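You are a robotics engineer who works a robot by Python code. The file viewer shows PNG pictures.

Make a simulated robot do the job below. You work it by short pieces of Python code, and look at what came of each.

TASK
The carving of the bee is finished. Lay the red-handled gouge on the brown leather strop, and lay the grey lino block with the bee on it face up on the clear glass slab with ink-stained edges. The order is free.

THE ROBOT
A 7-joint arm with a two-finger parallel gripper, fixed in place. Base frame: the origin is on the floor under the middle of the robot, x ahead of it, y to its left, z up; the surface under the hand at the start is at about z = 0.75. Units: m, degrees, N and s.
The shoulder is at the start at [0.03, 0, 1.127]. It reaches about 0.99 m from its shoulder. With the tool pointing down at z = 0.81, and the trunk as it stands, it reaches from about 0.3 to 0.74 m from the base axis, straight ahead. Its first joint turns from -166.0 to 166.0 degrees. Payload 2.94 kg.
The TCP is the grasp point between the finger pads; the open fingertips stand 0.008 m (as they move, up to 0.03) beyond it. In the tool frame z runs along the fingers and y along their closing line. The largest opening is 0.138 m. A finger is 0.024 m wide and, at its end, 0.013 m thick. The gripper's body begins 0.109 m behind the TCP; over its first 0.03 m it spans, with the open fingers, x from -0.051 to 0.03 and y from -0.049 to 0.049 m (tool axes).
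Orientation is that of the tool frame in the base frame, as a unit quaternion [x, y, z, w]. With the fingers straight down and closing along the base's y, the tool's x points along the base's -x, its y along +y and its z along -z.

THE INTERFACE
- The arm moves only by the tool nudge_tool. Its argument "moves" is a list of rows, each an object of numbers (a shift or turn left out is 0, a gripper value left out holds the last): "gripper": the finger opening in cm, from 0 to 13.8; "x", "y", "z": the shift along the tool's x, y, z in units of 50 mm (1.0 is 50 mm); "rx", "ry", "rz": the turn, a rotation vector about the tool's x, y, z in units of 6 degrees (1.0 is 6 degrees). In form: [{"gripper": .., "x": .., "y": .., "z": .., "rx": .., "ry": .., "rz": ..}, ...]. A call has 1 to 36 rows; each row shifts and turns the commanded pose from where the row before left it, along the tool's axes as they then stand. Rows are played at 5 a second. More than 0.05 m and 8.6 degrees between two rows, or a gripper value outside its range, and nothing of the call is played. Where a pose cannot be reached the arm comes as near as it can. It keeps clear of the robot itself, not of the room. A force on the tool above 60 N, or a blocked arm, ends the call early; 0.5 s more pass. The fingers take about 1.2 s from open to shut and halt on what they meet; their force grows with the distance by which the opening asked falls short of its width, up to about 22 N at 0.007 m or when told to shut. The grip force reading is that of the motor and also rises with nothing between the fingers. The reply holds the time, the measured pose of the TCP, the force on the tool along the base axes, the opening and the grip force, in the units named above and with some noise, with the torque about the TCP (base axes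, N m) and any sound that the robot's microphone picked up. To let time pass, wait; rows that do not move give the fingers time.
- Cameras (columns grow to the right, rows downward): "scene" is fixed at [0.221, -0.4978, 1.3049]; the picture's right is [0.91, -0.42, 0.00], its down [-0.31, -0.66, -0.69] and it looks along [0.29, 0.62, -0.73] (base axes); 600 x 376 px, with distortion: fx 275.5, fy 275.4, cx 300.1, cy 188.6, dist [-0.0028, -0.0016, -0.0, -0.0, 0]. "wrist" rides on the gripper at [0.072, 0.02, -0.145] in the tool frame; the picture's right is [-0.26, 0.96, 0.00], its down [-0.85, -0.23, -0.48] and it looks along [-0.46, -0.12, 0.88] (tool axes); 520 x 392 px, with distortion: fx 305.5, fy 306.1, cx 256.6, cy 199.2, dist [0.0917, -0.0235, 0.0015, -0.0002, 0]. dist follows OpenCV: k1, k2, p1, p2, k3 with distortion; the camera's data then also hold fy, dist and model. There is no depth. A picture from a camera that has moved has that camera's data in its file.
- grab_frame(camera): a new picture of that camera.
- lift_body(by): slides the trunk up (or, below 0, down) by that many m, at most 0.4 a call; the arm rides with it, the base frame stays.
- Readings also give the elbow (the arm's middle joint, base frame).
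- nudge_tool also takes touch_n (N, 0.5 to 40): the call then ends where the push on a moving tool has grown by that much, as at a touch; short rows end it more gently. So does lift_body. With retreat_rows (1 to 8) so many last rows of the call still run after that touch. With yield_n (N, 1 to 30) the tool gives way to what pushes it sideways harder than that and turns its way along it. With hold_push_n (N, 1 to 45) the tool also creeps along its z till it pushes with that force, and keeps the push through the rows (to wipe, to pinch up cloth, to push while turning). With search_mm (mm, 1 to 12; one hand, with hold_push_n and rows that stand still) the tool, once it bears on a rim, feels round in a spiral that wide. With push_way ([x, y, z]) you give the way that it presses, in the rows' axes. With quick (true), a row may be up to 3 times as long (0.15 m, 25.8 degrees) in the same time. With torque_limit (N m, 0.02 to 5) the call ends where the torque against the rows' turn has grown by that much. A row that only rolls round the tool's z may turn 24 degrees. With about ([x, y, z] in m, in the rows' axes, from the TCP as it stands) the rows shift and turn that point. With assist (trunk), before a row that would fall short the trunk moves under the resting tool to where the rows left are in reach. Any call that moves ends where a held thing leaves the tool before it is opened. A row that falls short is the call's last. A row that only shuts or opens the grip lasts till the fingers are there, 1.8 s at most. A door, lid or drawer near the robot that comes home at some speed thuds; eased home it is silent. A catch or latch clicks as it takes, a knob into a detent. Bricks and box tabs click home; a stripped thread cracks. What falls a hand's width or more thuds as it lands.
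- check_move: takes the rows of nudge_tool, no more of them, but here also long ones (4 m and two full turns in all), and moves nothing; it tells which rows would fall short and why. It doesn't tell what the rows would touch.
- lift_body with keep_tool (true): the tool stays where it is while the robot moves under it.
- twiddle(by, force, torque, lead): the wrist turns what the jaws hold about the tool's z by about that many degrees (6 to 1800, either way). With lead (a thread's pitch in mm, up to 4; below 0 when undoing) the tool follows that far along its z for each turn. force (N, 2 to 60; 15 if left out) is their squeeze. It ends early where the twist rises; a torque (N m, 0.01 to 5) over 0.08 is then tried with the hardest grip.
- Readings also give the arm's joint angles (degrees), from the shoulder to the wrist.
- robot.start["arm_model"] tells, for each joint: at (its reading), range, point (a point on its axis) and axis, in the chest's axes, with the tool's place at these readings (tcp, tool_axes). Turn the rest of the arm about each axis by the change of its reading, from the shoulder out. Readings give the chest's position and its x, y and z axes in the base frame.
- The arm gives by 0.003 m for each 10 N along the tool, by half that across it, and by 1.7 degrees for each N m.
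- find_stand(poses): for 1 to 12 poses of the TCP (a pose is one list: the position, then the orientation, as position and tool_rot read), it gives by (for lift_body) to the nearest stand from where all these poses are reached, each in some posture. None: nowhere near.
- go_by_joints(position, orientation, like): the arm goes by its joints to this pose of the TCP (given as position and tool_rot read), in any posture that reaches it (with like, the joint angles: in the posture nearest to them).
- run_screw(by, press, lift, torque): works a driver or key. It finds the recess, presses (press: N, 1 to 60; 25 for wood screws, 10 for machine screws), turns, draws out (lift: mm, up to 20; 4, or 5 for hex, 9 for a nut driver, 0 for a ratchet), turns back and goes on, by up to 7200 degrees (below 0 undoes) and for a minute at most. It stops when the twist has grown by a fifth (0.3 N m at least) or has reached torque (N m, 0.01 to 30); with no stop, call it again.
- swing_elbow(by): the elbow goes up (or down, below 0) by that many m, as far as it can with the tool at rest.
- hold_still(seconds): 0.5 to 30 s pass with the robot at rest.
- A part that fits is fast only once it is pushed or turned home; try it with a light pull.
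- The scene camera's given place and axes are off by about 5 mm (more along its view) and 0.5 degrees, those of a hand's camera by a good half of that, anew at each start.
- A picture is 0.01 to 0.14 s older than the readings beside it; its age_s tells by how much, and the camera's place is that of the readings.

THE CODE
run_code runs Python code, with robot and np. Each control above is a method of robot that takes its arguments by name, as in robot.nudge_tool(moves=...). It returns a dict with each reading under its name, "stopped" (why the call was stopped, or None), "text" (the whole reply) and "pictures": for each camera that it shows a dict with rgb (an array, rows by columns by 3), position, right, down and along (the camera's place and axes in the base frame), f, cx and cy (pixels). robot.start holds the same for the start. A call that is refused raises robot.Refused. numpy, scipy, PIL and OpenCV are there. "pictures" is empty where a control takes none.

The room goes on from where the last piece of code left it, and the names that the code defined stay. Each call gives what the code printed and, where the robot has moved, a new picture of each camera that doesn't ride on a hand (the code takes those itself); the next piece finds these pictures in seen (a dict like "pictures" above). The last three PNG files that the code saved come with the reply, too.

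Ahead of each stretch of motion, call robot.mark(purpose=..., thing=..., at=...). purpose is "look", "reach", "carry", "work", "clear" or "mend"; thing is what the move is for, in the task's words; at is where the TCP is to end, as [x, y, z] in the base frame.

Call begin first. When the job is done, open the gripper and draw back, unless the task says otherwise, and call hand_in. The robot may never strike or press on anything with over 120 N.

Request:
begin()

```text
The code runs in /workdir/runs/start0.
time_s: 0.0
position: [0.4638, -0.0346, 1.0115]
tool_rot: [0.0, 1.0, 0.001, 0.001]
contact_force: [-0.1, -0.9, -0.9]
torque: [0.02, 0.0, 0.0]
width: 0.1379
gripper_force: 0.0
joint angles: [1.7, 16.2, -3.3, 110.0, 1.1, 53.8, -5.6]
elbow: [0.165, -0.0061, 1.4629]
trunk travel left (down, up): [-0.347, 0.107]
chest position: [-0.0007, 0.0002, 1.1265]
chest axes: [[1.0, -0.0002, 0.0], [0.0002, 1.0, 0.0], [0.0, 0.0, 1.0]]
at 0 s; pictures: scene
```

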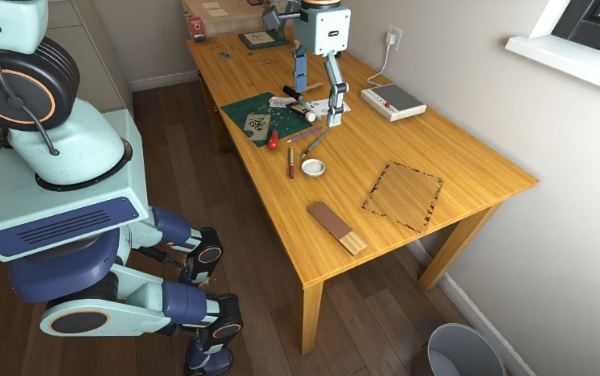

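```python
import cv2, numpy as np
from PIL import Image
print(robot.start.keys())
print(robot.start['arm_model'])
s=robot.grab_frame(camera='scene'); w=robot.grab_frame(camera='wrist')
S0=s['pictures']['scene']; W0=w['pictures']['wrist']
for P in (S0,W0): print({k:v for k,v in P.items() if k!='rgb'})
def save(P,name,box=None,k=3):
    im=Image.fromarray(np.asarray(P['rgb']).astype(np.uint8))
    if box: im=im.crop(box)
    im=im.resize((int(im.width*k),int(im.height*k)),Image.BICUBIC); im.save(name)
save(S0,'a.png',(200,60,360,200),7)
save(S0,'b.png',(280,140,470,280),6)
save(W0,'c.png',None,2.5)
```

```text
dict_keys(['stopped', 'text', 'time_s', 'position', 'tool_rot', 'contact_force', 'torque', 'width', 'gripper_force', 'joint angles', 'elbow', 'trunk travel left (down, up)', 'chest position', 'chest axes', 'pictures', 'arm_model'])
{'at': [1.74, 16.2, -3.29, 110.04, 1.14, 53.79, -5.56], 'range': [[-164.0, 164.0], [-84.0, 118.0], [-147.0, 147.0], [2.0, 147.0], [-164.0, 164.0], [-115.0, 115.0], [-172.0, 172.0]], 'point': [[0.03, 0.0, -0.14], [0.03, 0.0, 0.0], [0.0601, -0.0009, 0.1037], [0.1631, -0.006, 0.3362], [0.2732, -0.0161, 0.2976], [0.4644, -0.0347, 0.157], [0.4644, -0.0347, 0.087]], 'axis': [[0.0, 0.0, -1.0], [0.0304, 0.9995, 0.0], [0.2789, -0.0085, 0.9603], [0.0855, 0.9962, -0.016], [0.803, -0.0784, -0.5907], [0.0972, 0.9953, 0.0001], [0.0, 0.0001, -1.0]], 'slides': [False, False, False, False, False, False, False], 'tcp': [0.4644, -0.0347, -0.115], 'tool_axes': [[-1.0, 0.0002, 0.0], [0.0002, 1.0, 0.0001], [0.0, 0.0001, -1.0]]}
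{'position': array([ 0.221 , -0.4978,  1.3049]), 'right': array([ 0.9066, -0.4219,  0.    ]), 'down': array([-0.3062, -0.658 , -0.688 ]), 'along': array([ 0.2903,  0.6237, -0.7257]), 'f': 275.5, 'cx': 300.1, 'cy': 188.6, 'fy': 275.4, 'dist': array([-0.0028, -0.0016, -0.    , -0.    ,  0.    ]), 'model': 'radial', 'age_s': 0.081}
{'position': array([ 0.3918, -0.0158,  1.1566]), 'right': array([ 2.613e-01,  9.653e-01, -7.000e-04]), 'down': array([ 0.849 , -0.2295,  0.4759]), 'along': array([ 0.4593, -0.125 , -0.8795]), 'f': 305.5, 'cx': 256.6, 'cy': 199.2, 'fy': 306.1, 'dist': array([ 0.0917, -0.0235,  0.0015, -0.0002,  0.    ]), 'model': 'radial', 'age_s': 0.046}
at 0 s; pictures: a.png, b.png, c.png
```

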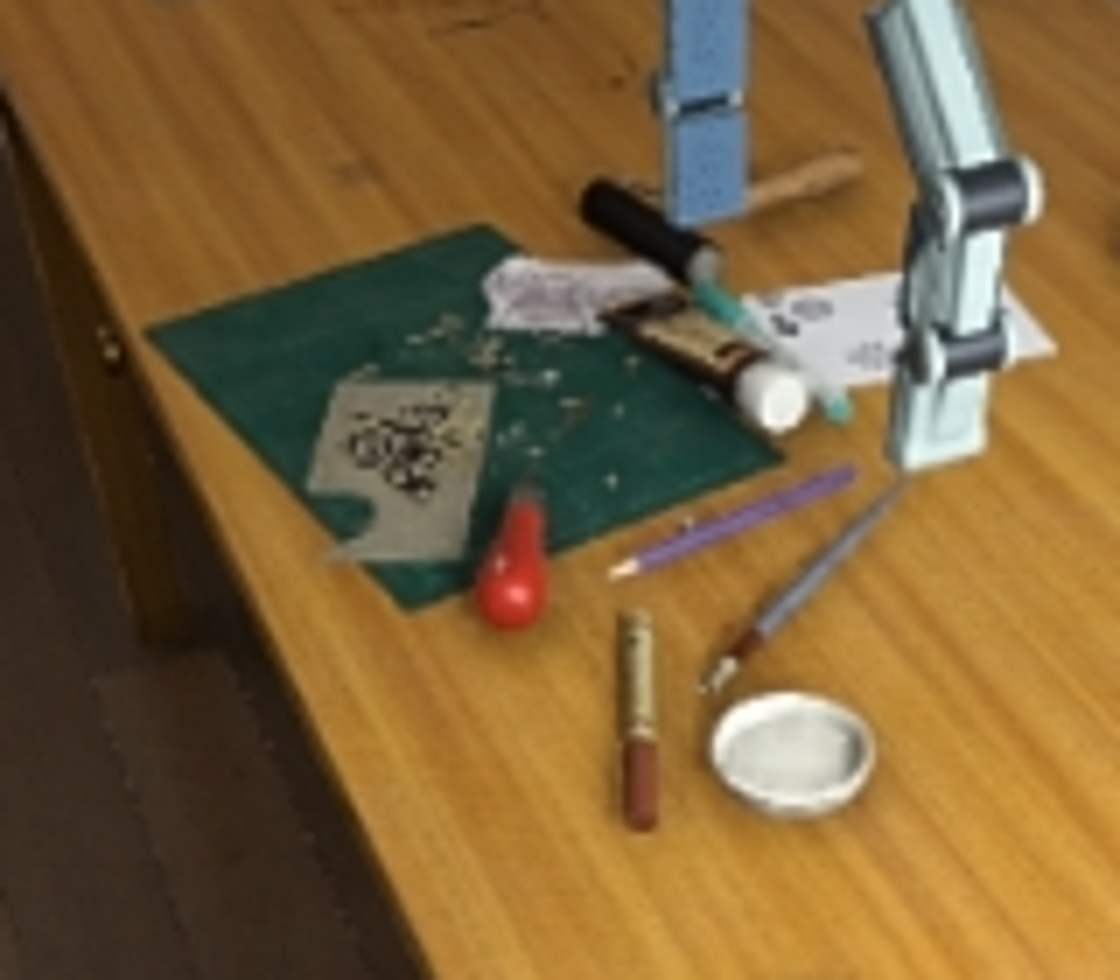

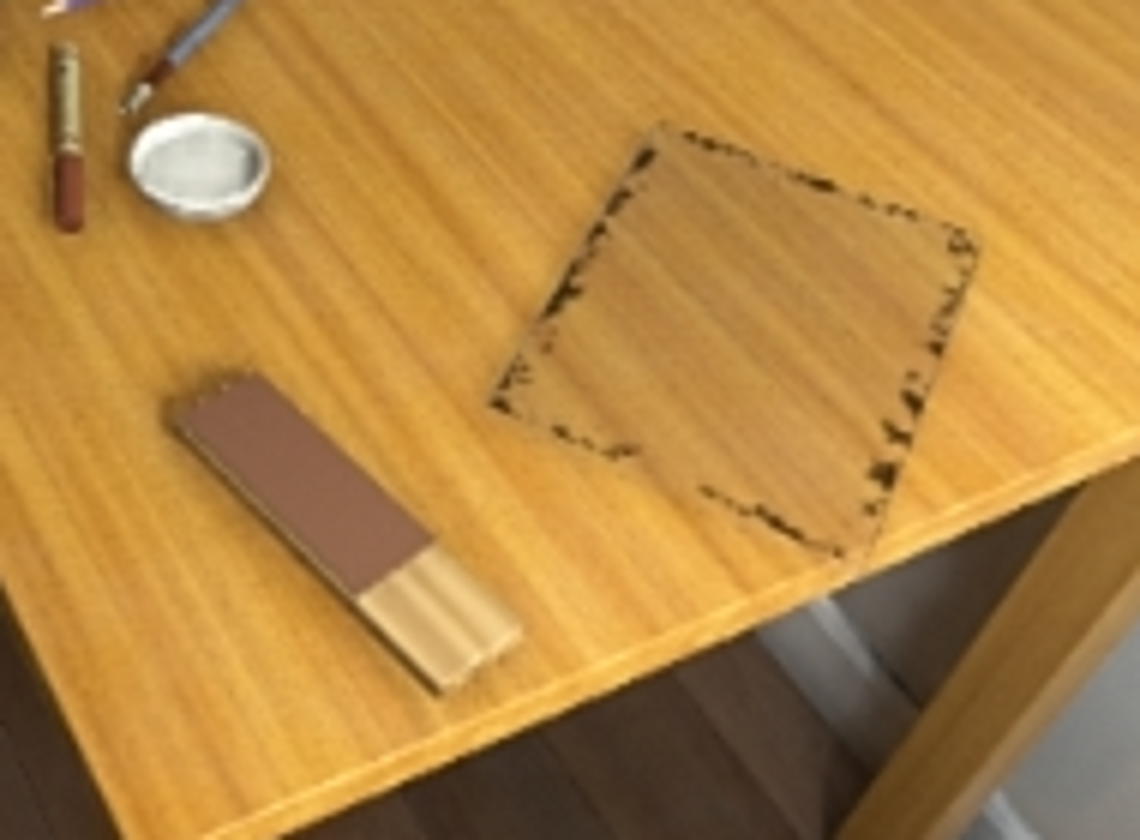

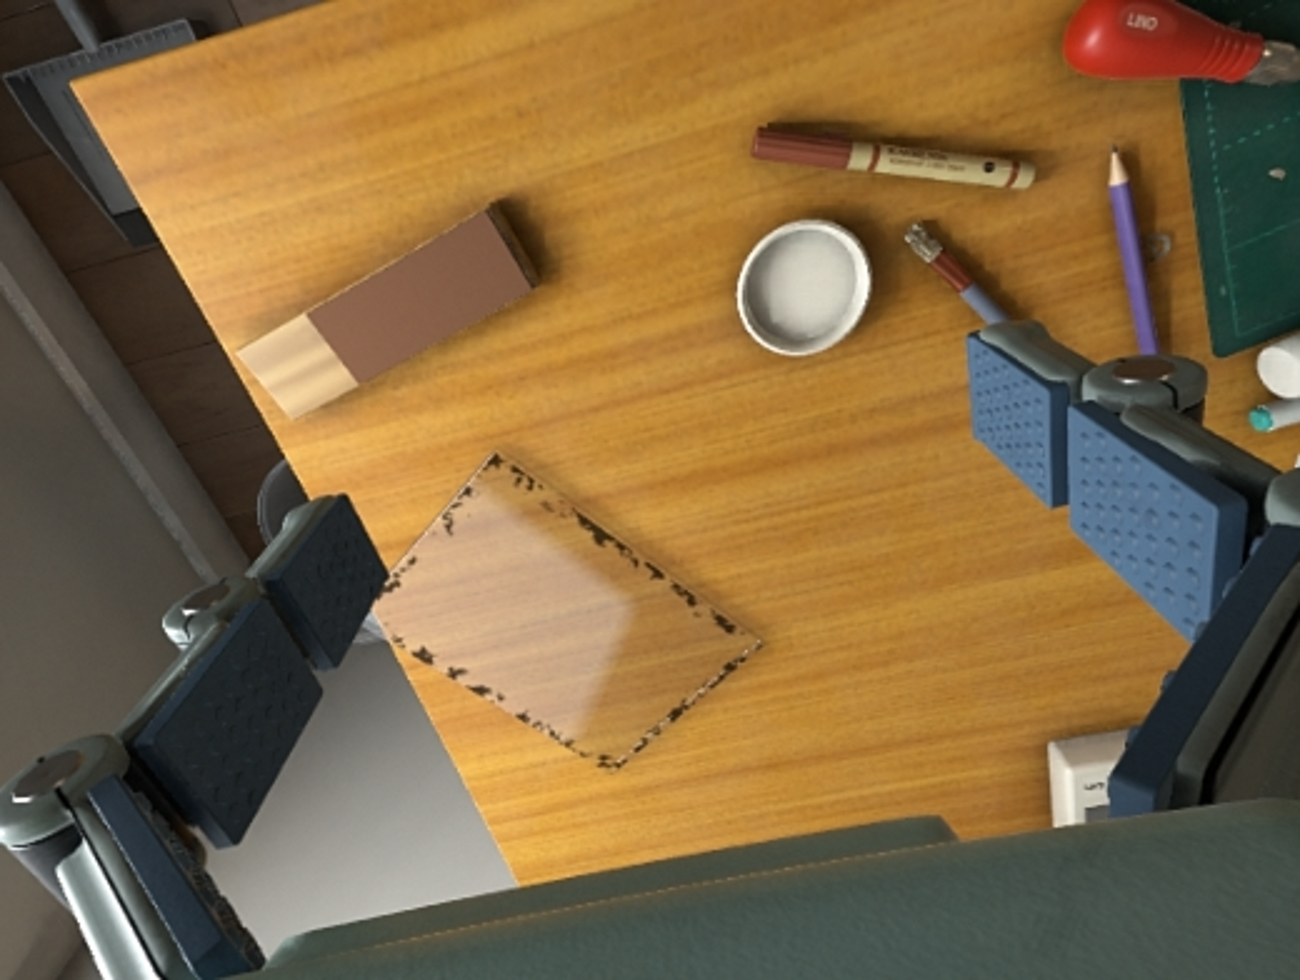

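```python
from scipy.spatial.transform import Rotation as R
def Kd(P): return np.array([[P['f'],0,P['cx']],[0,P['fy'],P['cy']],[0,0,1]]), np.array(P['dist'],float)
def Rc(P): return np.stack([P['right'],P['down'],P['along']],1)
def ray(P,u,v):
    K,d=Kd(P); x=cv2.undistortPoints(np.array([[[u,v]]],float),K,d)[0,0]
    r=Rc(P)@np.array([x[0],x[1],1]); return np.array(P['position']), r/np.linalg.norm(r)
def onz(P,u,v,z):
    o,r=ray(P,u,v); return o+r*(z-o[2])/r[2]
def proj(P,X):
    K,d=Kd(P); X=np.atleast_2d(X); Y=(X-P['position'])@Rc(P)
    return cv2.projectPoints(Y.astype(float),np.zeros(3),np.zeros(3),K,d)[0][:,0]
def tri(*obs):
    A=np.zeros((3,3));b=np.zeros(3);L=[]
    for P,u,v in obs:
        o,r=ray(P,u,v);M=np.eye(3)-np.outer(r,r);A+=M;b+=M@o;L.append((o,M))
    X=np.linalg.solve(A,b); return X,[round(float(np.linalg.norm(M@(X-o))),4) for o,M in L]
np.set_printoptions(precision=4,suppress=True)
def un(box,k): return lambda u,v:(box[0]+(u+.5)/k-.5, box[1]+(v+.5)/k-.5)
A=un((200,60),7);B=un((280,140),6);C=un((0,0),2.5)
pairs={'slab1':(B(490,405),C(496,453)),'slab2':(B(660,122),C(763,643)),'slab3':(B(982,232),C(614,771)),'slab4':(B(858,565),C(371,608)),
'lea1':(B(180,422),C(489,208)),'lea2':(B(258,374),C(531,287)),'lea3':(B(437,542),C(358,385)),'lea4':(B(358,597),C(307,314)),'wood3':(B(522,632),C(291,418)),'wood4':(B(443,689),C(237,351)),
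'pentip':(A(610,577),C(1115,148)),'matc':(A(785,460),C(1217,357)),'dish':(A(792,748),C(804,287)),'tablec':((303.5,284),C(70,83)),'gouge':(A(511,592),C(1120,33))}
for k,(a,b) in pairs.items():
    print(k,*tri((S0,*a),(W0,*b)),onz(S0,*a,.75),onz(W0,*b,.75))
for p in [(338,381),(495,381),(462,558),(325,558),(305,490),(375,515)]:
    print(p,onz(S0,*A(*p),.756))
for p in [(511,592),(527,500),(533,465)]:
    print(p,onz(S0,*A(*p),.765))
save(S0,'a.png',(235,100,295,160),16)
save(W0,'c.png',(400,0,520,90),8)
save(S0,'b.png',(170,0,450,130),4.5)
```

```text
slab1 [ 0.5556 -0.149   0.7505] [0.0032, 0.0032] [ 0.5596 -0.1485  0.75  ] [ 0.5525 -0.1482  0.75  ]
slab2 [ 0.7419 -0.0248  0.745 ] [0.0052, 0.0052] [ 0.7443 -0.0268  0.75  ] [ 0.731  -0.0242  0.75  ]
slab3 [ 0.832  -0.1566  0.7448] [0.0053, 0.0053] [ 0.8342 -0.1576  0.75  ] [ 0.8188 -0.1533  0.75  ]
slab4 [ 0.6509 -0.2755  0.7354] [0.0056, 0.0056] [ 0.6468 -0.2807  0.75  ] [ 0.6357 -0.2639  0.75  ]
lea1 [ 0.4283 -0.1038  0.7558] [0.0027, 0.0027] [ 0.4331 -0.1001  0.75  ] [ 0.4262 -0.1042  0.75  ]
lea2 [ 0.4692 -0.0962  0.7586] [0.0032, 0.0032] [ 0.4765 -0.0902  0.75  ] [ 0.4676 -0.0969  0.75  ]
lea3 [ 0.494  -0.204   0.7575] [0.0019, 0.0019] [ 0.4998 -0.2     0.75  ] [ 0.494  -0.2067  0.75  ]
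lea4 [ 0.4525 -0.2124  0.7568] [0.002, 0.002] [ 0.4575 -0.2092  0.75  ] [ 0.4515 -0.215   0.75  ]
wood3 [ 0.5039 -0.2506  0.752 ] [0.0018, 0.0018] [ 0.507  -0.2498  0.75  ] [ 0.5026 -0.2509  0.75  ]
wood4 [ 0.4622 -0.2589  0.7528] [0.0022, 0.0022] [ 0.4657 -0.258   0.75  ] [ 0.4605 -0.2597  0.75  ]
pentip [0.485  0.185  0.7555] [0.005, 0.005] [0.4925 0.1903 0.75  ] [0.4815 0.1894 0.75  ]
matc [0.6062 0.2425 0.7495] [0.0046, 0.0046] [0.6111 0.2426 0.75  ] [0.601  0.2424 0.75  ]
dish [0.5071 0.0385 0.7583] [0.0044, 0.0044] [0.5161 0.0464 0.75  ] [0.505  0.0407 0.75  ]
tablec [ 0.3331 -0.2702  0.7441] [0.0016, 0.0016] [ 0.3335 -0.2731  0.75  ] [ 0.3325 -0.2659  0.75  ]
gouge [0.436  0.1793 0.7672] [0.0033, 0.0033] [0.4459 0.1993 0.75  ] [0.4347 0.1893 0.75  ]
(338, 381) [0.4259 0.4    0.756 ]
(495, 381) [0.501 0.365 0.756]
(462, 558) [0.4319 0.226  0.756 ]
(325, 558) [0.3732 0.2533 0.756 ]
(305, 490) [0.3809 0.311  0.756 ]
(375, 515) [0.4056 0.2764 0.756 ]
(511, 592) [0.4398 0.1804 0.765 ]
(527, 500) [0.4727 0.2446 0.765 ]
(533, 465) [0.4862 0.271  0.765 ]
at 0 s; pictures: a.png, c.png, b.png
```

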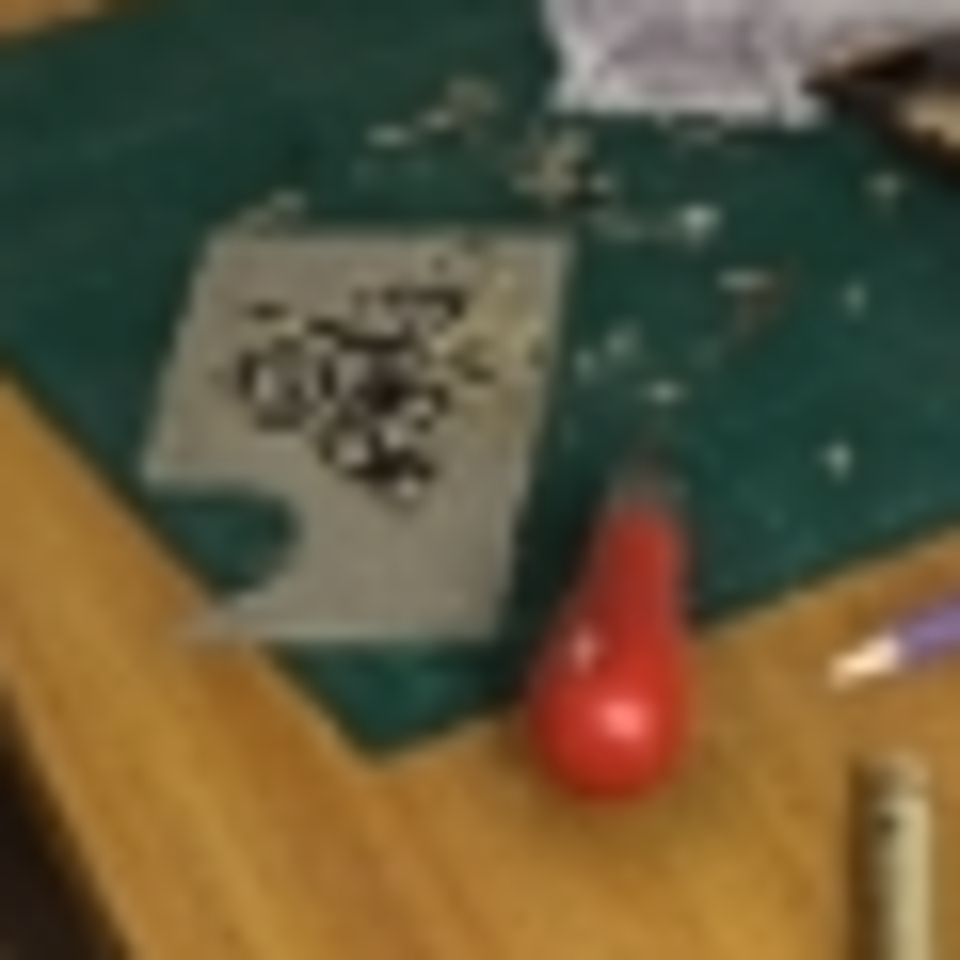

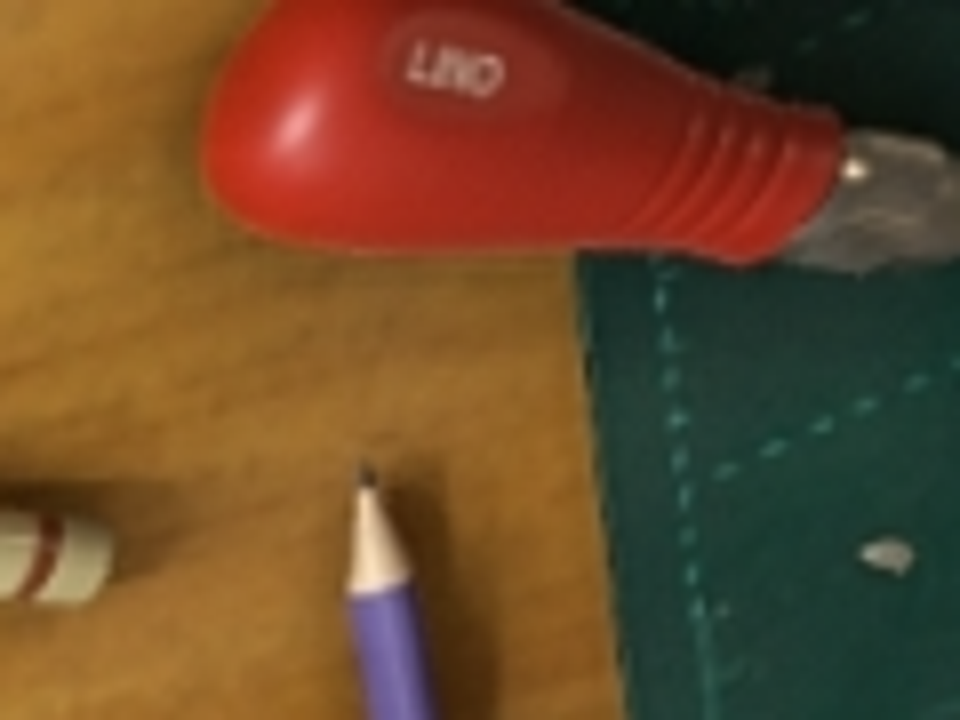

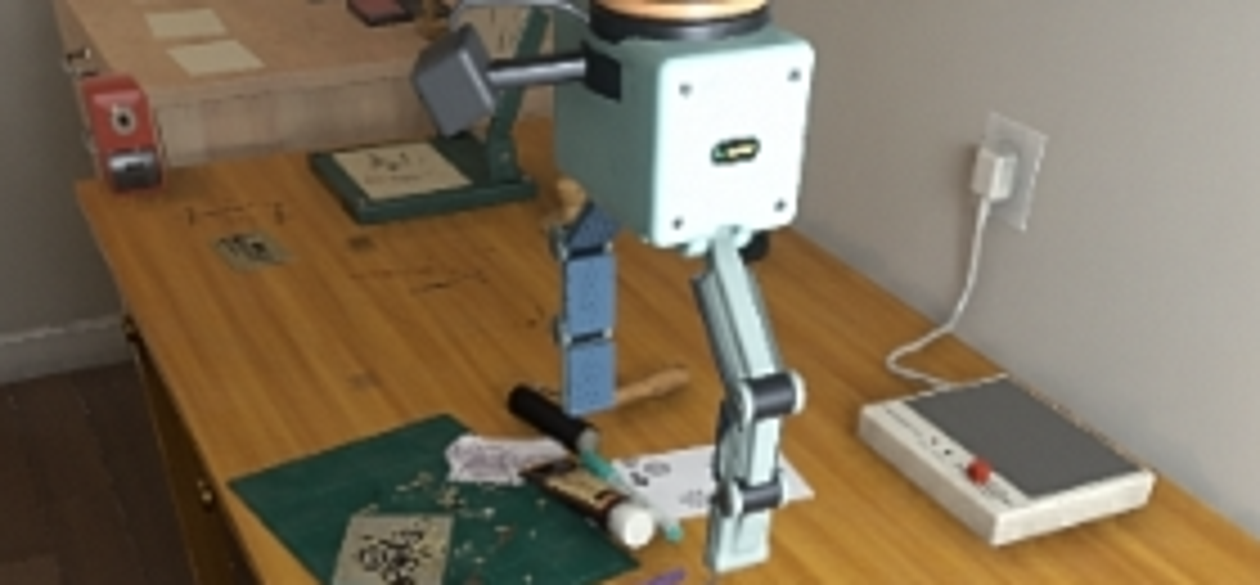

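```python
def avg(cam,n=8):
    Ps=[robot.grab_frame(camera=cam)['pictures'][cam] for i in range(n)]
    P=dict(Ps[-1]); P['rgb']=np.mean([np.asarray(p['rgb'],float) for p in Ps],0)
    for k in ('position','right','down','along'): P[k]=np.mean([p[k] for p in Ps],0)
    return P
def top(P,x0,x1,y0,y1,z,res=0.0005,name=None,grid=0.05):
    xs=np.arange(x0,x1,res); ys=np.arange(y1,y0,-res)
    X,Y=np.meshgrid(xs,ys); pts=np.stack([X.ravel(),Y.ravel(),np.full(X.size,z)],1)
    Yc=(pts-P['position'])@Rc(P); x=Yc[:,0]/Yc[:,2]; y=Yc[:,1]/Yc[:,2]; r2=x*x+y*y
    k1,k2,p1,p2,k3=P['dist']; f=1+k1*r2+k2*r2*r2
    u=P['f']*(x*f+2*p1*x*y+p2*(r2+2*x*x))+P['cx']; v=P['fy']*(y*f+p1*(r2+2*y*y)+2*p2*x*y)+P['cy']
    u[(r2>2.2)|(Yc[:,2]<0)]=-10
    im=cv2.remap(np.asarray(P['rgb']).astype(np.float32),u.reshape(X.shape).astype(np.float32),v.reshape(X.shape).astype(np.float32),cv2.INTER_CUBIC)
    im=np.clip(im,0,255).astype(np.uint8).copy()
    if grid:
        for gx in np.arange(np.ceil(x0/grid)*grid,x1,grid):
            c=int(round((gx-x0)/res)); cv2.putText(im,'%.2f'%gx,(c-15,12),0,.4,(255,255,255))
            for gy in np.arange(np.ceil(y0/grid)*grid,y1,grid):
                r=int(round((y1-gy)/res)); cv2.drawMarker(im,(c,r),(0,255,255),0,7); cv2.putText(im,'%.2f'%gy,(0,r+4),0,.4,(255,255,255))
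    if name: Image.fromarray(im).save(name)
    return im
S0=avg('scene');W0=avg('wrist',4)
top(S0,.3,.7,.1,.5,.754,.0004,'a.png')
c=onz(S0,225,55,.753);print(c)
top(S0,c[0]-.15,c[0]+.15,c[1]-.15,c[1]+.15,.753,.0004,'b.png')
top(W0,.3,.9,-.33,.3,.755,.0006,'c.png');
```

```text
[0.491  0.9938 0.753 ]
at 0 s; pictures: a.png, b.png, c.png
```

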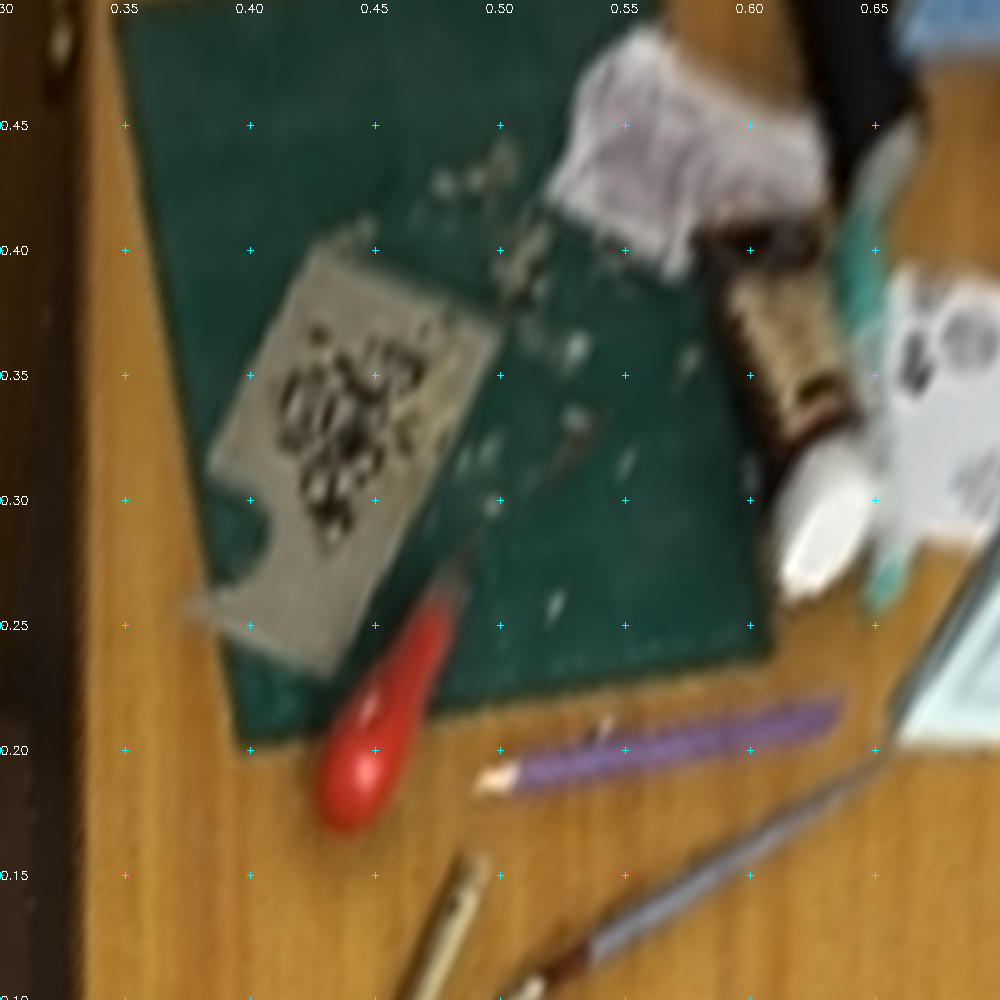

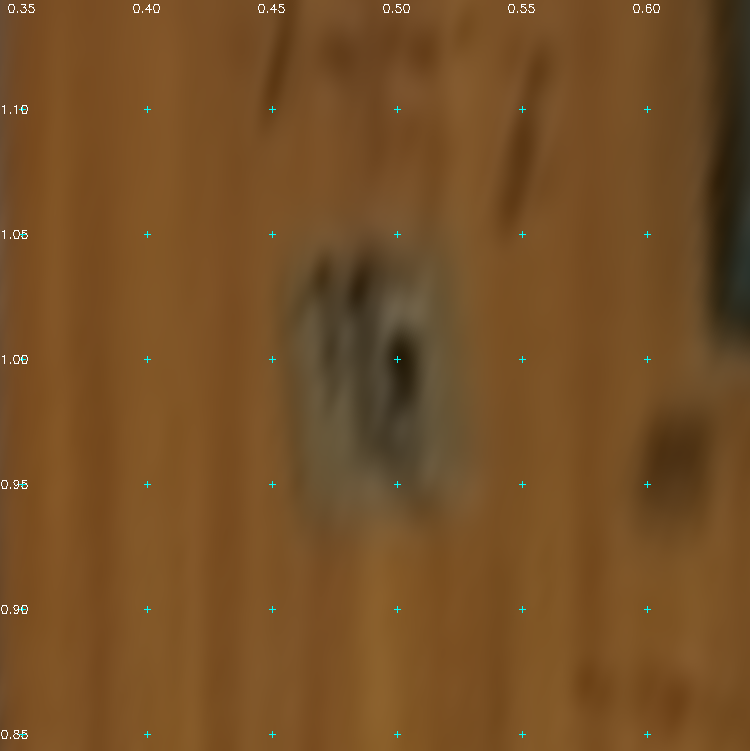

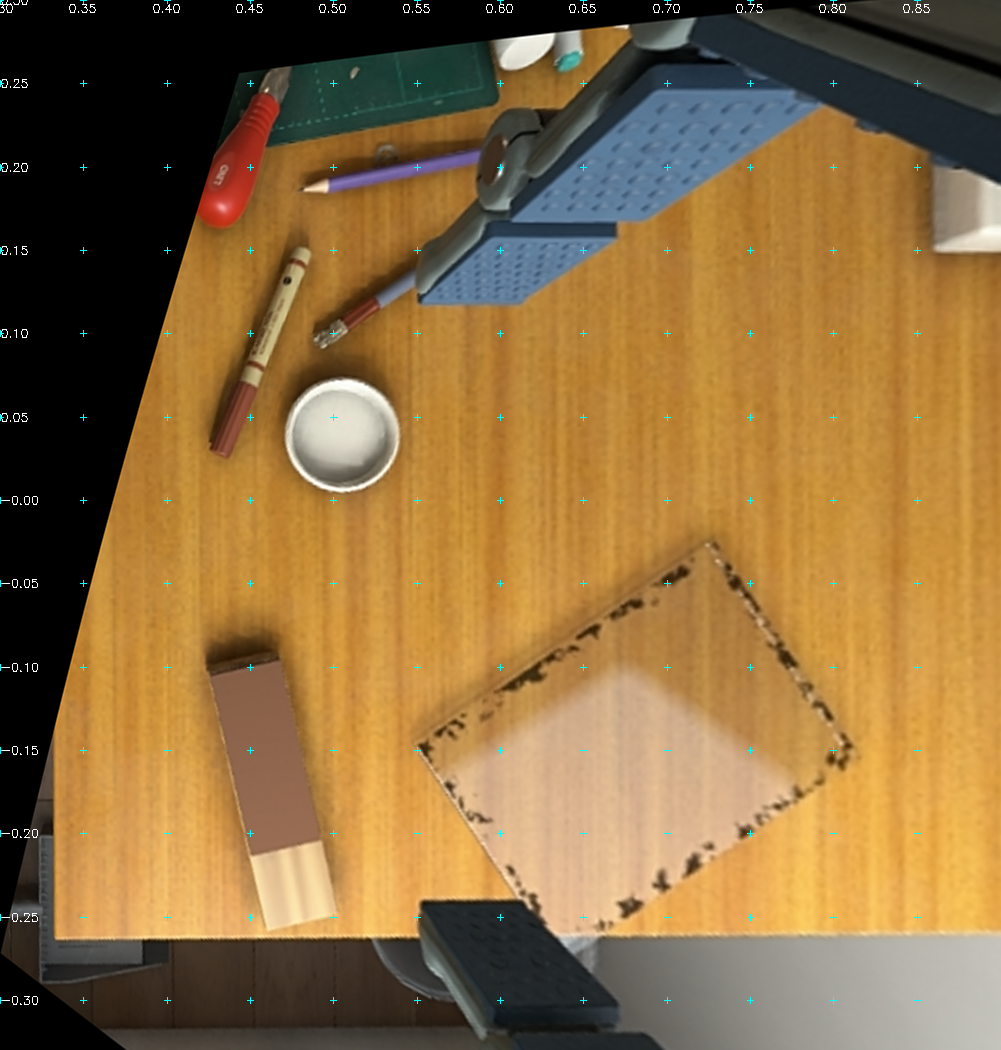

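```python
from scipy.spatial.transform import Slerp
from scipy.interpolate import PchipInterpolator
R0=R.from_quat([0,1,0,0])
def Ry(yaw): return R.from_euler('z',yaw,degrees=True)*R0
last=robot.grab_frame(camera='wrist')
print(last.keys())
if 'position' not in last: last=robot.start
def cur(): return np.array(last['position']),R.from_quat(last['tool_rot'])
def torows(poses,grips=None):
    p,r=cur(); rows=[]
    for i,(q,s) in enumerate(poses):
        d=r.inv().apply(np.array(q)-p)/.05; w=np.degrees((r.inv()*s).as_rotvec())/6
        row=dict(x=float(d[0]),y=float(d[1]),z=float(d[2]),rx=float(w[0]),ry=float(w[1]),rz=float(w[2]))
        if grips is not None and grips[i] is not None: row['gripper']=float(grips[i])
        rows.append(row); p,r=np.array(q),s
    return rows
def plan(pts,rot,grip=None,step=.035,dang=7,nmin=3,rspan=(0,1),g0=None):
    p,r=cur(); P=np.array([p]+[np.array(x,float) for x in pts])
    s=np.r_[0,np.cumsum(np.linalg.norm(np.diff(P,axis=0),axis=1))]; L=s[-1]
    f=PchipInterpolator(s/L,P); sl=Slerp([0,1],R.concatenate([r,rot]))
    for n in range(nmin,37):
        v=np.minimum(1,np.minimum(np.arange(n)+.7,n-np.arange(n)-.3)/2.7); t=np.cumsum(v)/v.sum(); t=np.clip(t,0,1)
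        tr=np.clip((t-rspan[0])/(rspan[1]-rspan[0]),0,1)
        rows=torows([(f(a),sl(b)) for a,b in zip(t,tr)],None if grip is None else [grip]*n)
        if max(np.linalg.norm([a['x'],a['y'],a['z']]) for a in rows)*.05<=step and max(np.linalg.norm([a['rx'],a['ry'],a['rz']]) for a in rows)*6<=dang: break
    return rows
def do(rows,**k):
    global last
    last=robot.nudge_tool(moves=rows,**k); print(last['text']); return last
T=[.440,.190,.88]
rows=plan([T],Ry(64))
print(len(rows),robot.check_move(moves=rows)['text'])
robot.mark(purpose='reach',thing='red-handled gouge',at=[.440,.190,.775])
do(rows)
W1=avg('wrist',4); save(W1,'a.png',None,2.5)
top(W1,.33,.6,.12,.44,.756,.0003,'b.png');
```

```text
dict_keys(['stopped', 'text', 'taken', 'pictures'])
12 every row is in reach
time_s: 2.9
position: [0.4417, 0.1902, 0.8794]
tool_rot: [-0.53, 0.848, -0.001, -0.002]
contact_force: [0.7, -0.1, 0.6]
torque: [-0.03, 0.02, 0.01]
width: 0.1379
gripper_force: 0.1
joint angles: [-14.3, 32.7, 13.0, 111.9, -12.0, 36.9, -29.0]
elbow: [0.2433, 0.0619, 1.4119]
joints allow a turn about the tool's z of: [260.0, -180.0]
trunk travel left (down, up): [-0.347, 0.107]
chest position: [-0.0008, 0.0001, 1.1265]
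chest axes: [[1.0, 0.0, 0.0001], [0.0, 1.0, 0.0001], [-0.0001, -0.0001, 1.0]]
at 3 s; pictures: scene, a.png, b.png
```

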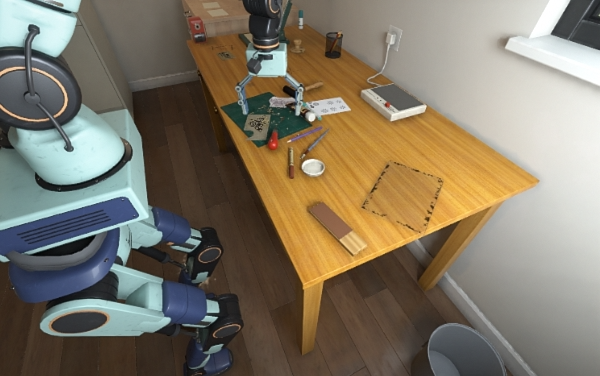

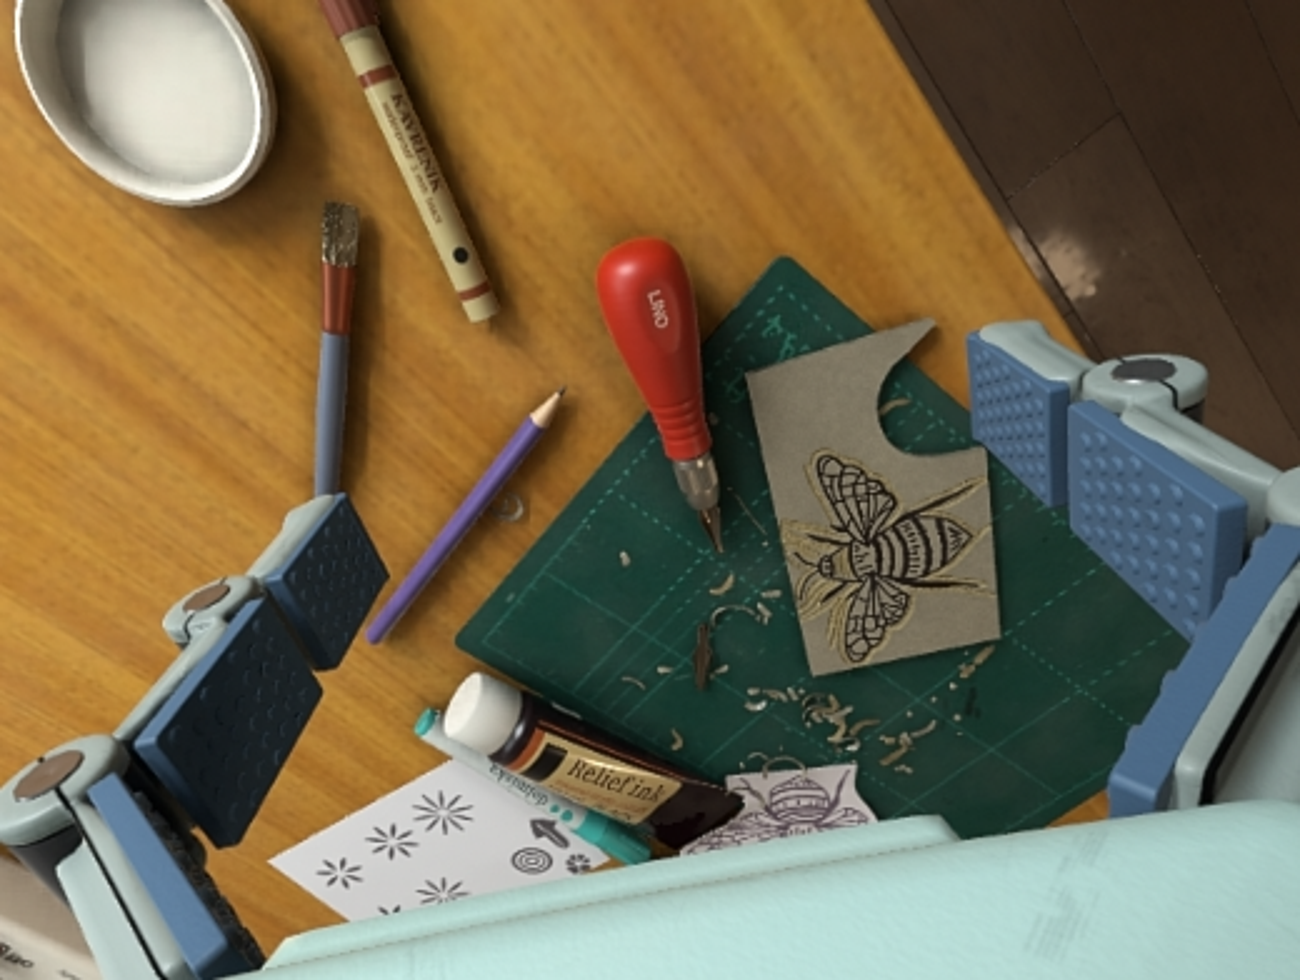

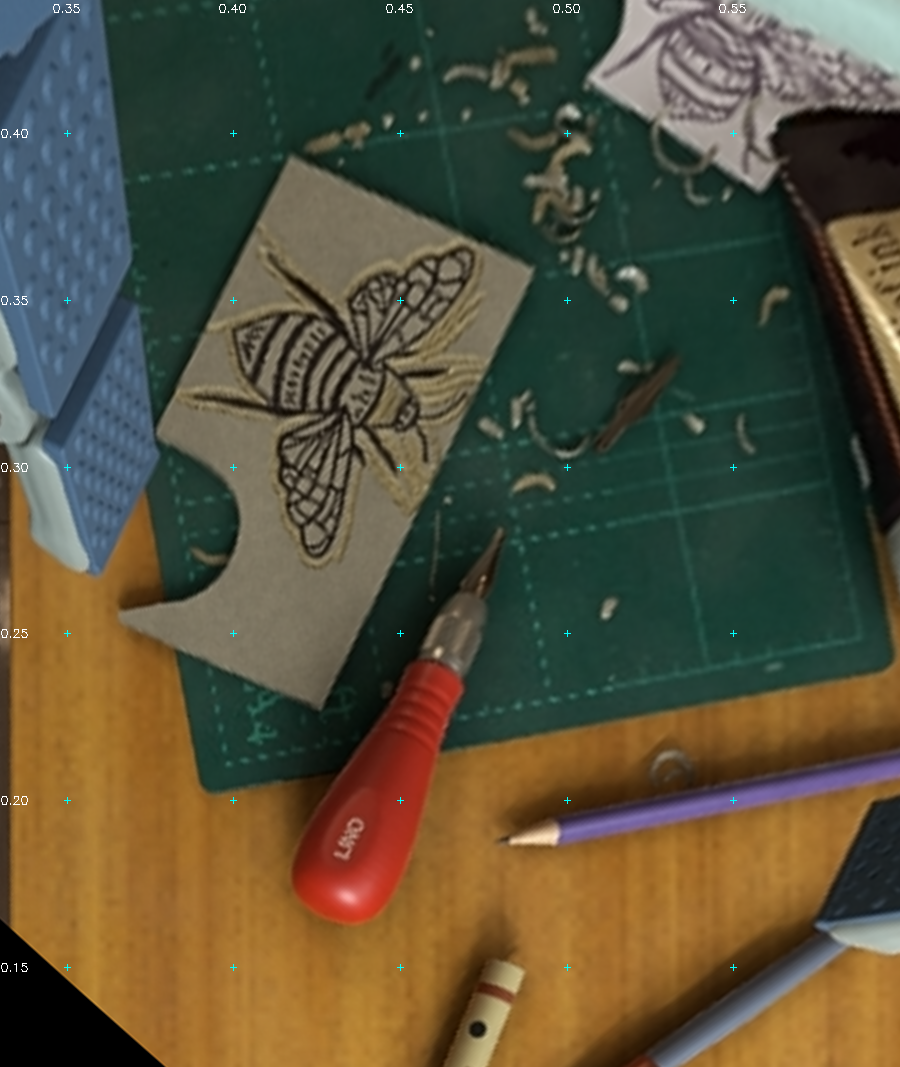

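```python
L1=last
pw={'pentip':(C(1115,146),C(564,388)),'dot':(C(990,168),C(460,256)),'lino':(C(1142,22),C(657,308)),'chip':(C(1277,174),C(624,558)),'matc':(C(1217,356),C(456,642)),'ring':(C(1160,243),C(511,508))}
for k,(a,b) in pw.items(): print(k,*tri((W0,*a),(W1,*b)))
for k,(a,b) in {'b1':(A(338,381),C(1000,637)),'b2':(A(495,381),C(812,676)),'b3':(A(462,558),C(746,374)),'b4':(A(325,558),C(933,318)),'matc2':(A(410,612),C(784,255)),'matc':(A(785,460),C(456,642))}.items(): print(k,*tri((S0,*a),(W1,*b)))
# table height by photo-consistency
def hp(im):
    g=cv2.cvtColor(im,cv2.COLOR_RGB2GRAY).astype(np.float32); return cv2.GaussianBlur(g,(0,0),2)-cv2.GaussianBlur(g,(0,0),12)
for name,bx in {'mat':(.475,.585,.225,.262),'table':(.50,.58,.145,.185)}.items():
  for z in np.arange(.744,.760,.002):
    a=hp(top(W0,*bx,z,.0003,grid=0));b=hp(top(W1,*bx,z,.0003,grid=0))
    print(name,round(z,3),round(np.corrcoef(a.ravel(),b.ravel())[0,1],3),np.array(cv2.phaseCorrelate(a,b)[0])*.3)
save(W1,'a.png',(220,80,420,290),5)
top(W1,.39,.52,.14,.30,.766,.00016,'b.png',.01);
```

```text
pentip [0.4805 0.1884 0.7523] [0.0004, 0.0004]
dot [0.4726 0.1314 0.7581] [0.0003, 0.0003]
lino [0.4309 0.1837 0.7774] [0.0005, 0.0005]
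chip [0.514  0.2591 0.7519] [0.0003, 0.0003]
matc [0.6014 0.2435 0.7492] [0.0006, 0.0006]
ring [0.5318 0.2107 0.7525] [0.0007, 0.0007]
b1 [0.4178 0.376  0.7721] [0.0027, 0.0027]
b2 [0.4925 0.3533 0.7632] [0.0046, 0.0046]
b3 [0.429  0.227  0.7557] [0.0031, 0.0031]
b4 [0.3691 0.251  0.7597] [0.0038, 0.0038]
matc2 [0.3942 0.2028 0.7527] [0.0033, 0.0033]
matc [0.6105 0.2471 0.7442] [0.0038, 0.0038]
mat 0.744 0.567 [0.0127 0.3576]
mat 0.746 0.67 [ 1.747  -0.2383]
mat 0.748 0.727 [ 1.0311 -0.0098]
mat 0.75 0.726 [0.5231 0.0518]
mat 0.752 0.654 [ 0.3804 -0.112 ]
mat 0.754 0.516 [-2.1546 -0.0383]
mat 0.756 0.357 [-1.2987 -0.1107]
mat 0.758 0.213 [-0.0466  0.8189]
mat 0.76 0.101 [-2.5876  0.8743]
table 0.744 0.396 [0.993  0.2042]
table 0.746 0.527 [ 1.0363 -0.1071]
table 0.748 0.592 [0.9564 0.0282]
table 0.75 0.589 [0.6982 0.0219]
table 0.752 0.533 [ 3.2192 -0.4991]
table 0.754 0.482 [1.1947 0.4635]
table 0.756 0.458 [1.2378 0.7289]
table 0.758 0.412 [0.4988 0.0132]
table 0.76 0.336 [ 1.8663 -3.3969]
at 3 s; pictures: a.png, b.png
```

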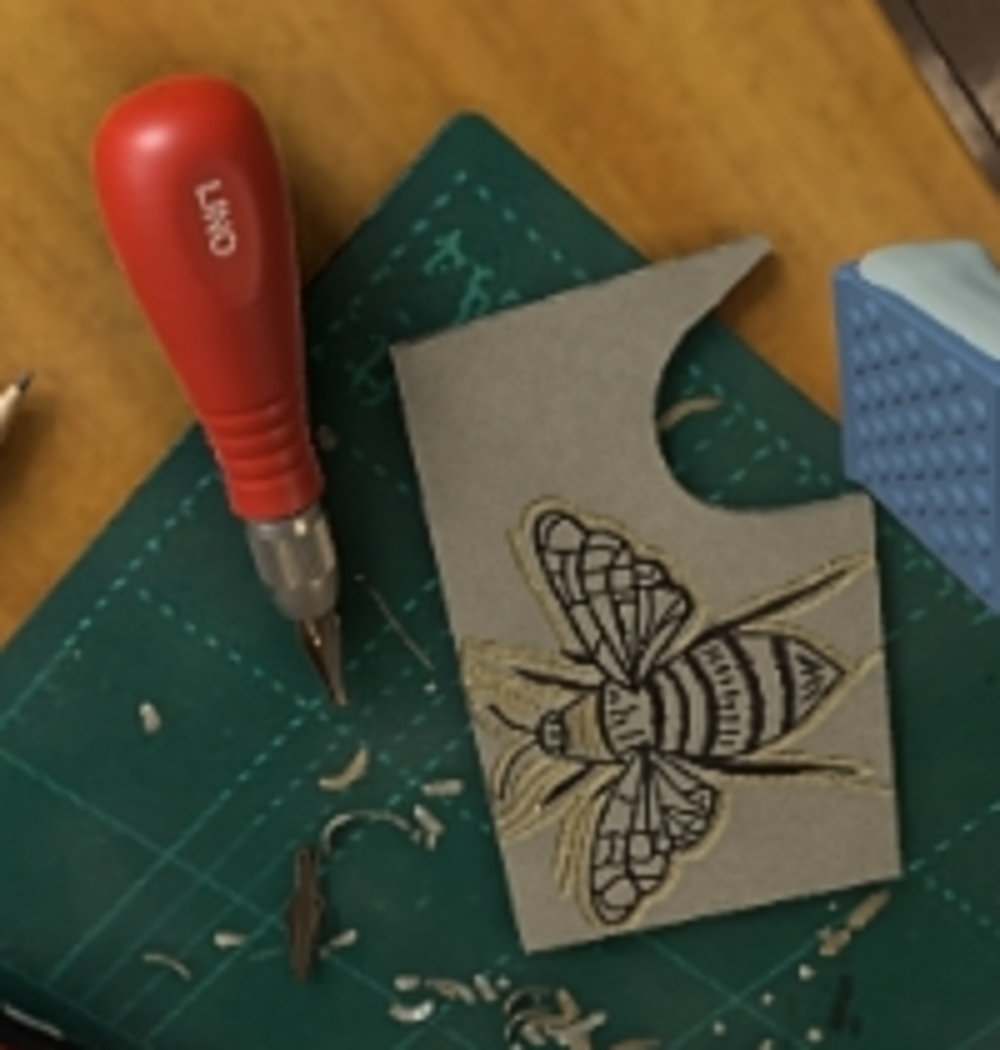

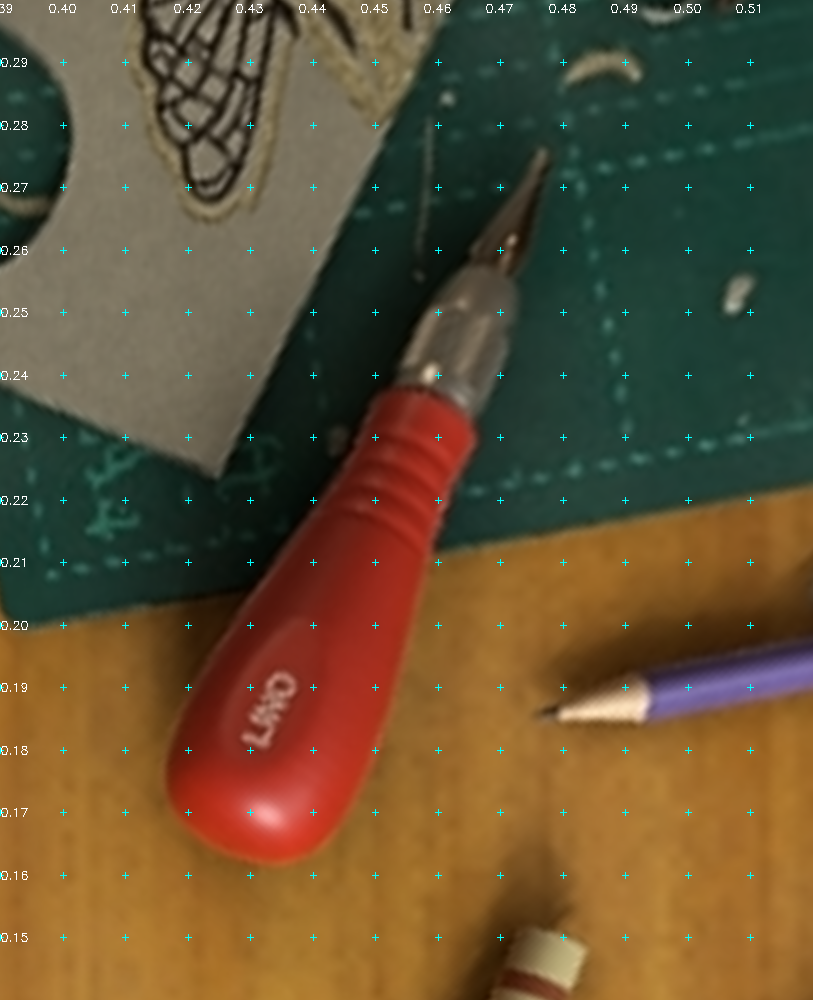

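```python
p,r=cur()
for X in [(.012,.069,.008),(-.012,.069,.008),(.012,-.069,.008),(-.012,-.069,.008)]:
    print(X,(proj(W1,p+r.apply(X))+.5)*2.5-.5)
a=np.array([np.cos(np.radians(65.7)),np.sin(np.radians(65.7))]); G=np.array([.4278,.1645])+.027*a; print(G)
robot.mark(purpose='reach',thing='red-handled gouge',at=[G[0],G[1],.784])
do(plan([[G[0],G[1],.820]],Ry(65.7),grip=4.8,nmin=6))
W2=avg('wrist',4); save(W2,'a.png',None,2.5)
top(W2,.39,.52,.14,.30,.764,.00016,'b.png',.01);
top(W2,.33,.6,.12,.44,.754,.0003,'c.png');
```

```text
(0.012, 0.069, 0.008) [[964.0199 334.2641]]
(-0.012, 0.069, 0.008) [[971.5878 440.6289]]
(0.012, -0.069, 0.008) [[333.9763 494.2117]]
(-0.012, -0.069, 0.008) [[379.6355 580.2333]]
[0.4389 0.1891]
time_s: 4.6
position: [0.4375, 0.1886, 0.8206]
tool_rot: [-0.543, 0.84, 0.002, 0.001]
contact_force: [-0.6, 0.4, 0.0]
torque: [0.01, 0.0, -0.01]
width: 0.0485
gripper_force: 0.0
joint angles: [-15.5, 39.7, 11.3, 112.6, -14.5, 29.0, -28.8]
elbow: [0.2745, 0.0726, 1.3826]
joints allow a turn about the tool's z of: [260.0, -180.0]
trunk travel left (down, up): [-0.347, 0.107]
chest position: [-0.0007, 0.0002, 1.1265]
chest axes: [[1.0, 0.0, 0.0], [0.0, 1.0, 0.0], [0.0, 0.0, 1.0]]
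at 5 s; pictures: scene, a.png, b.png, c.png
```

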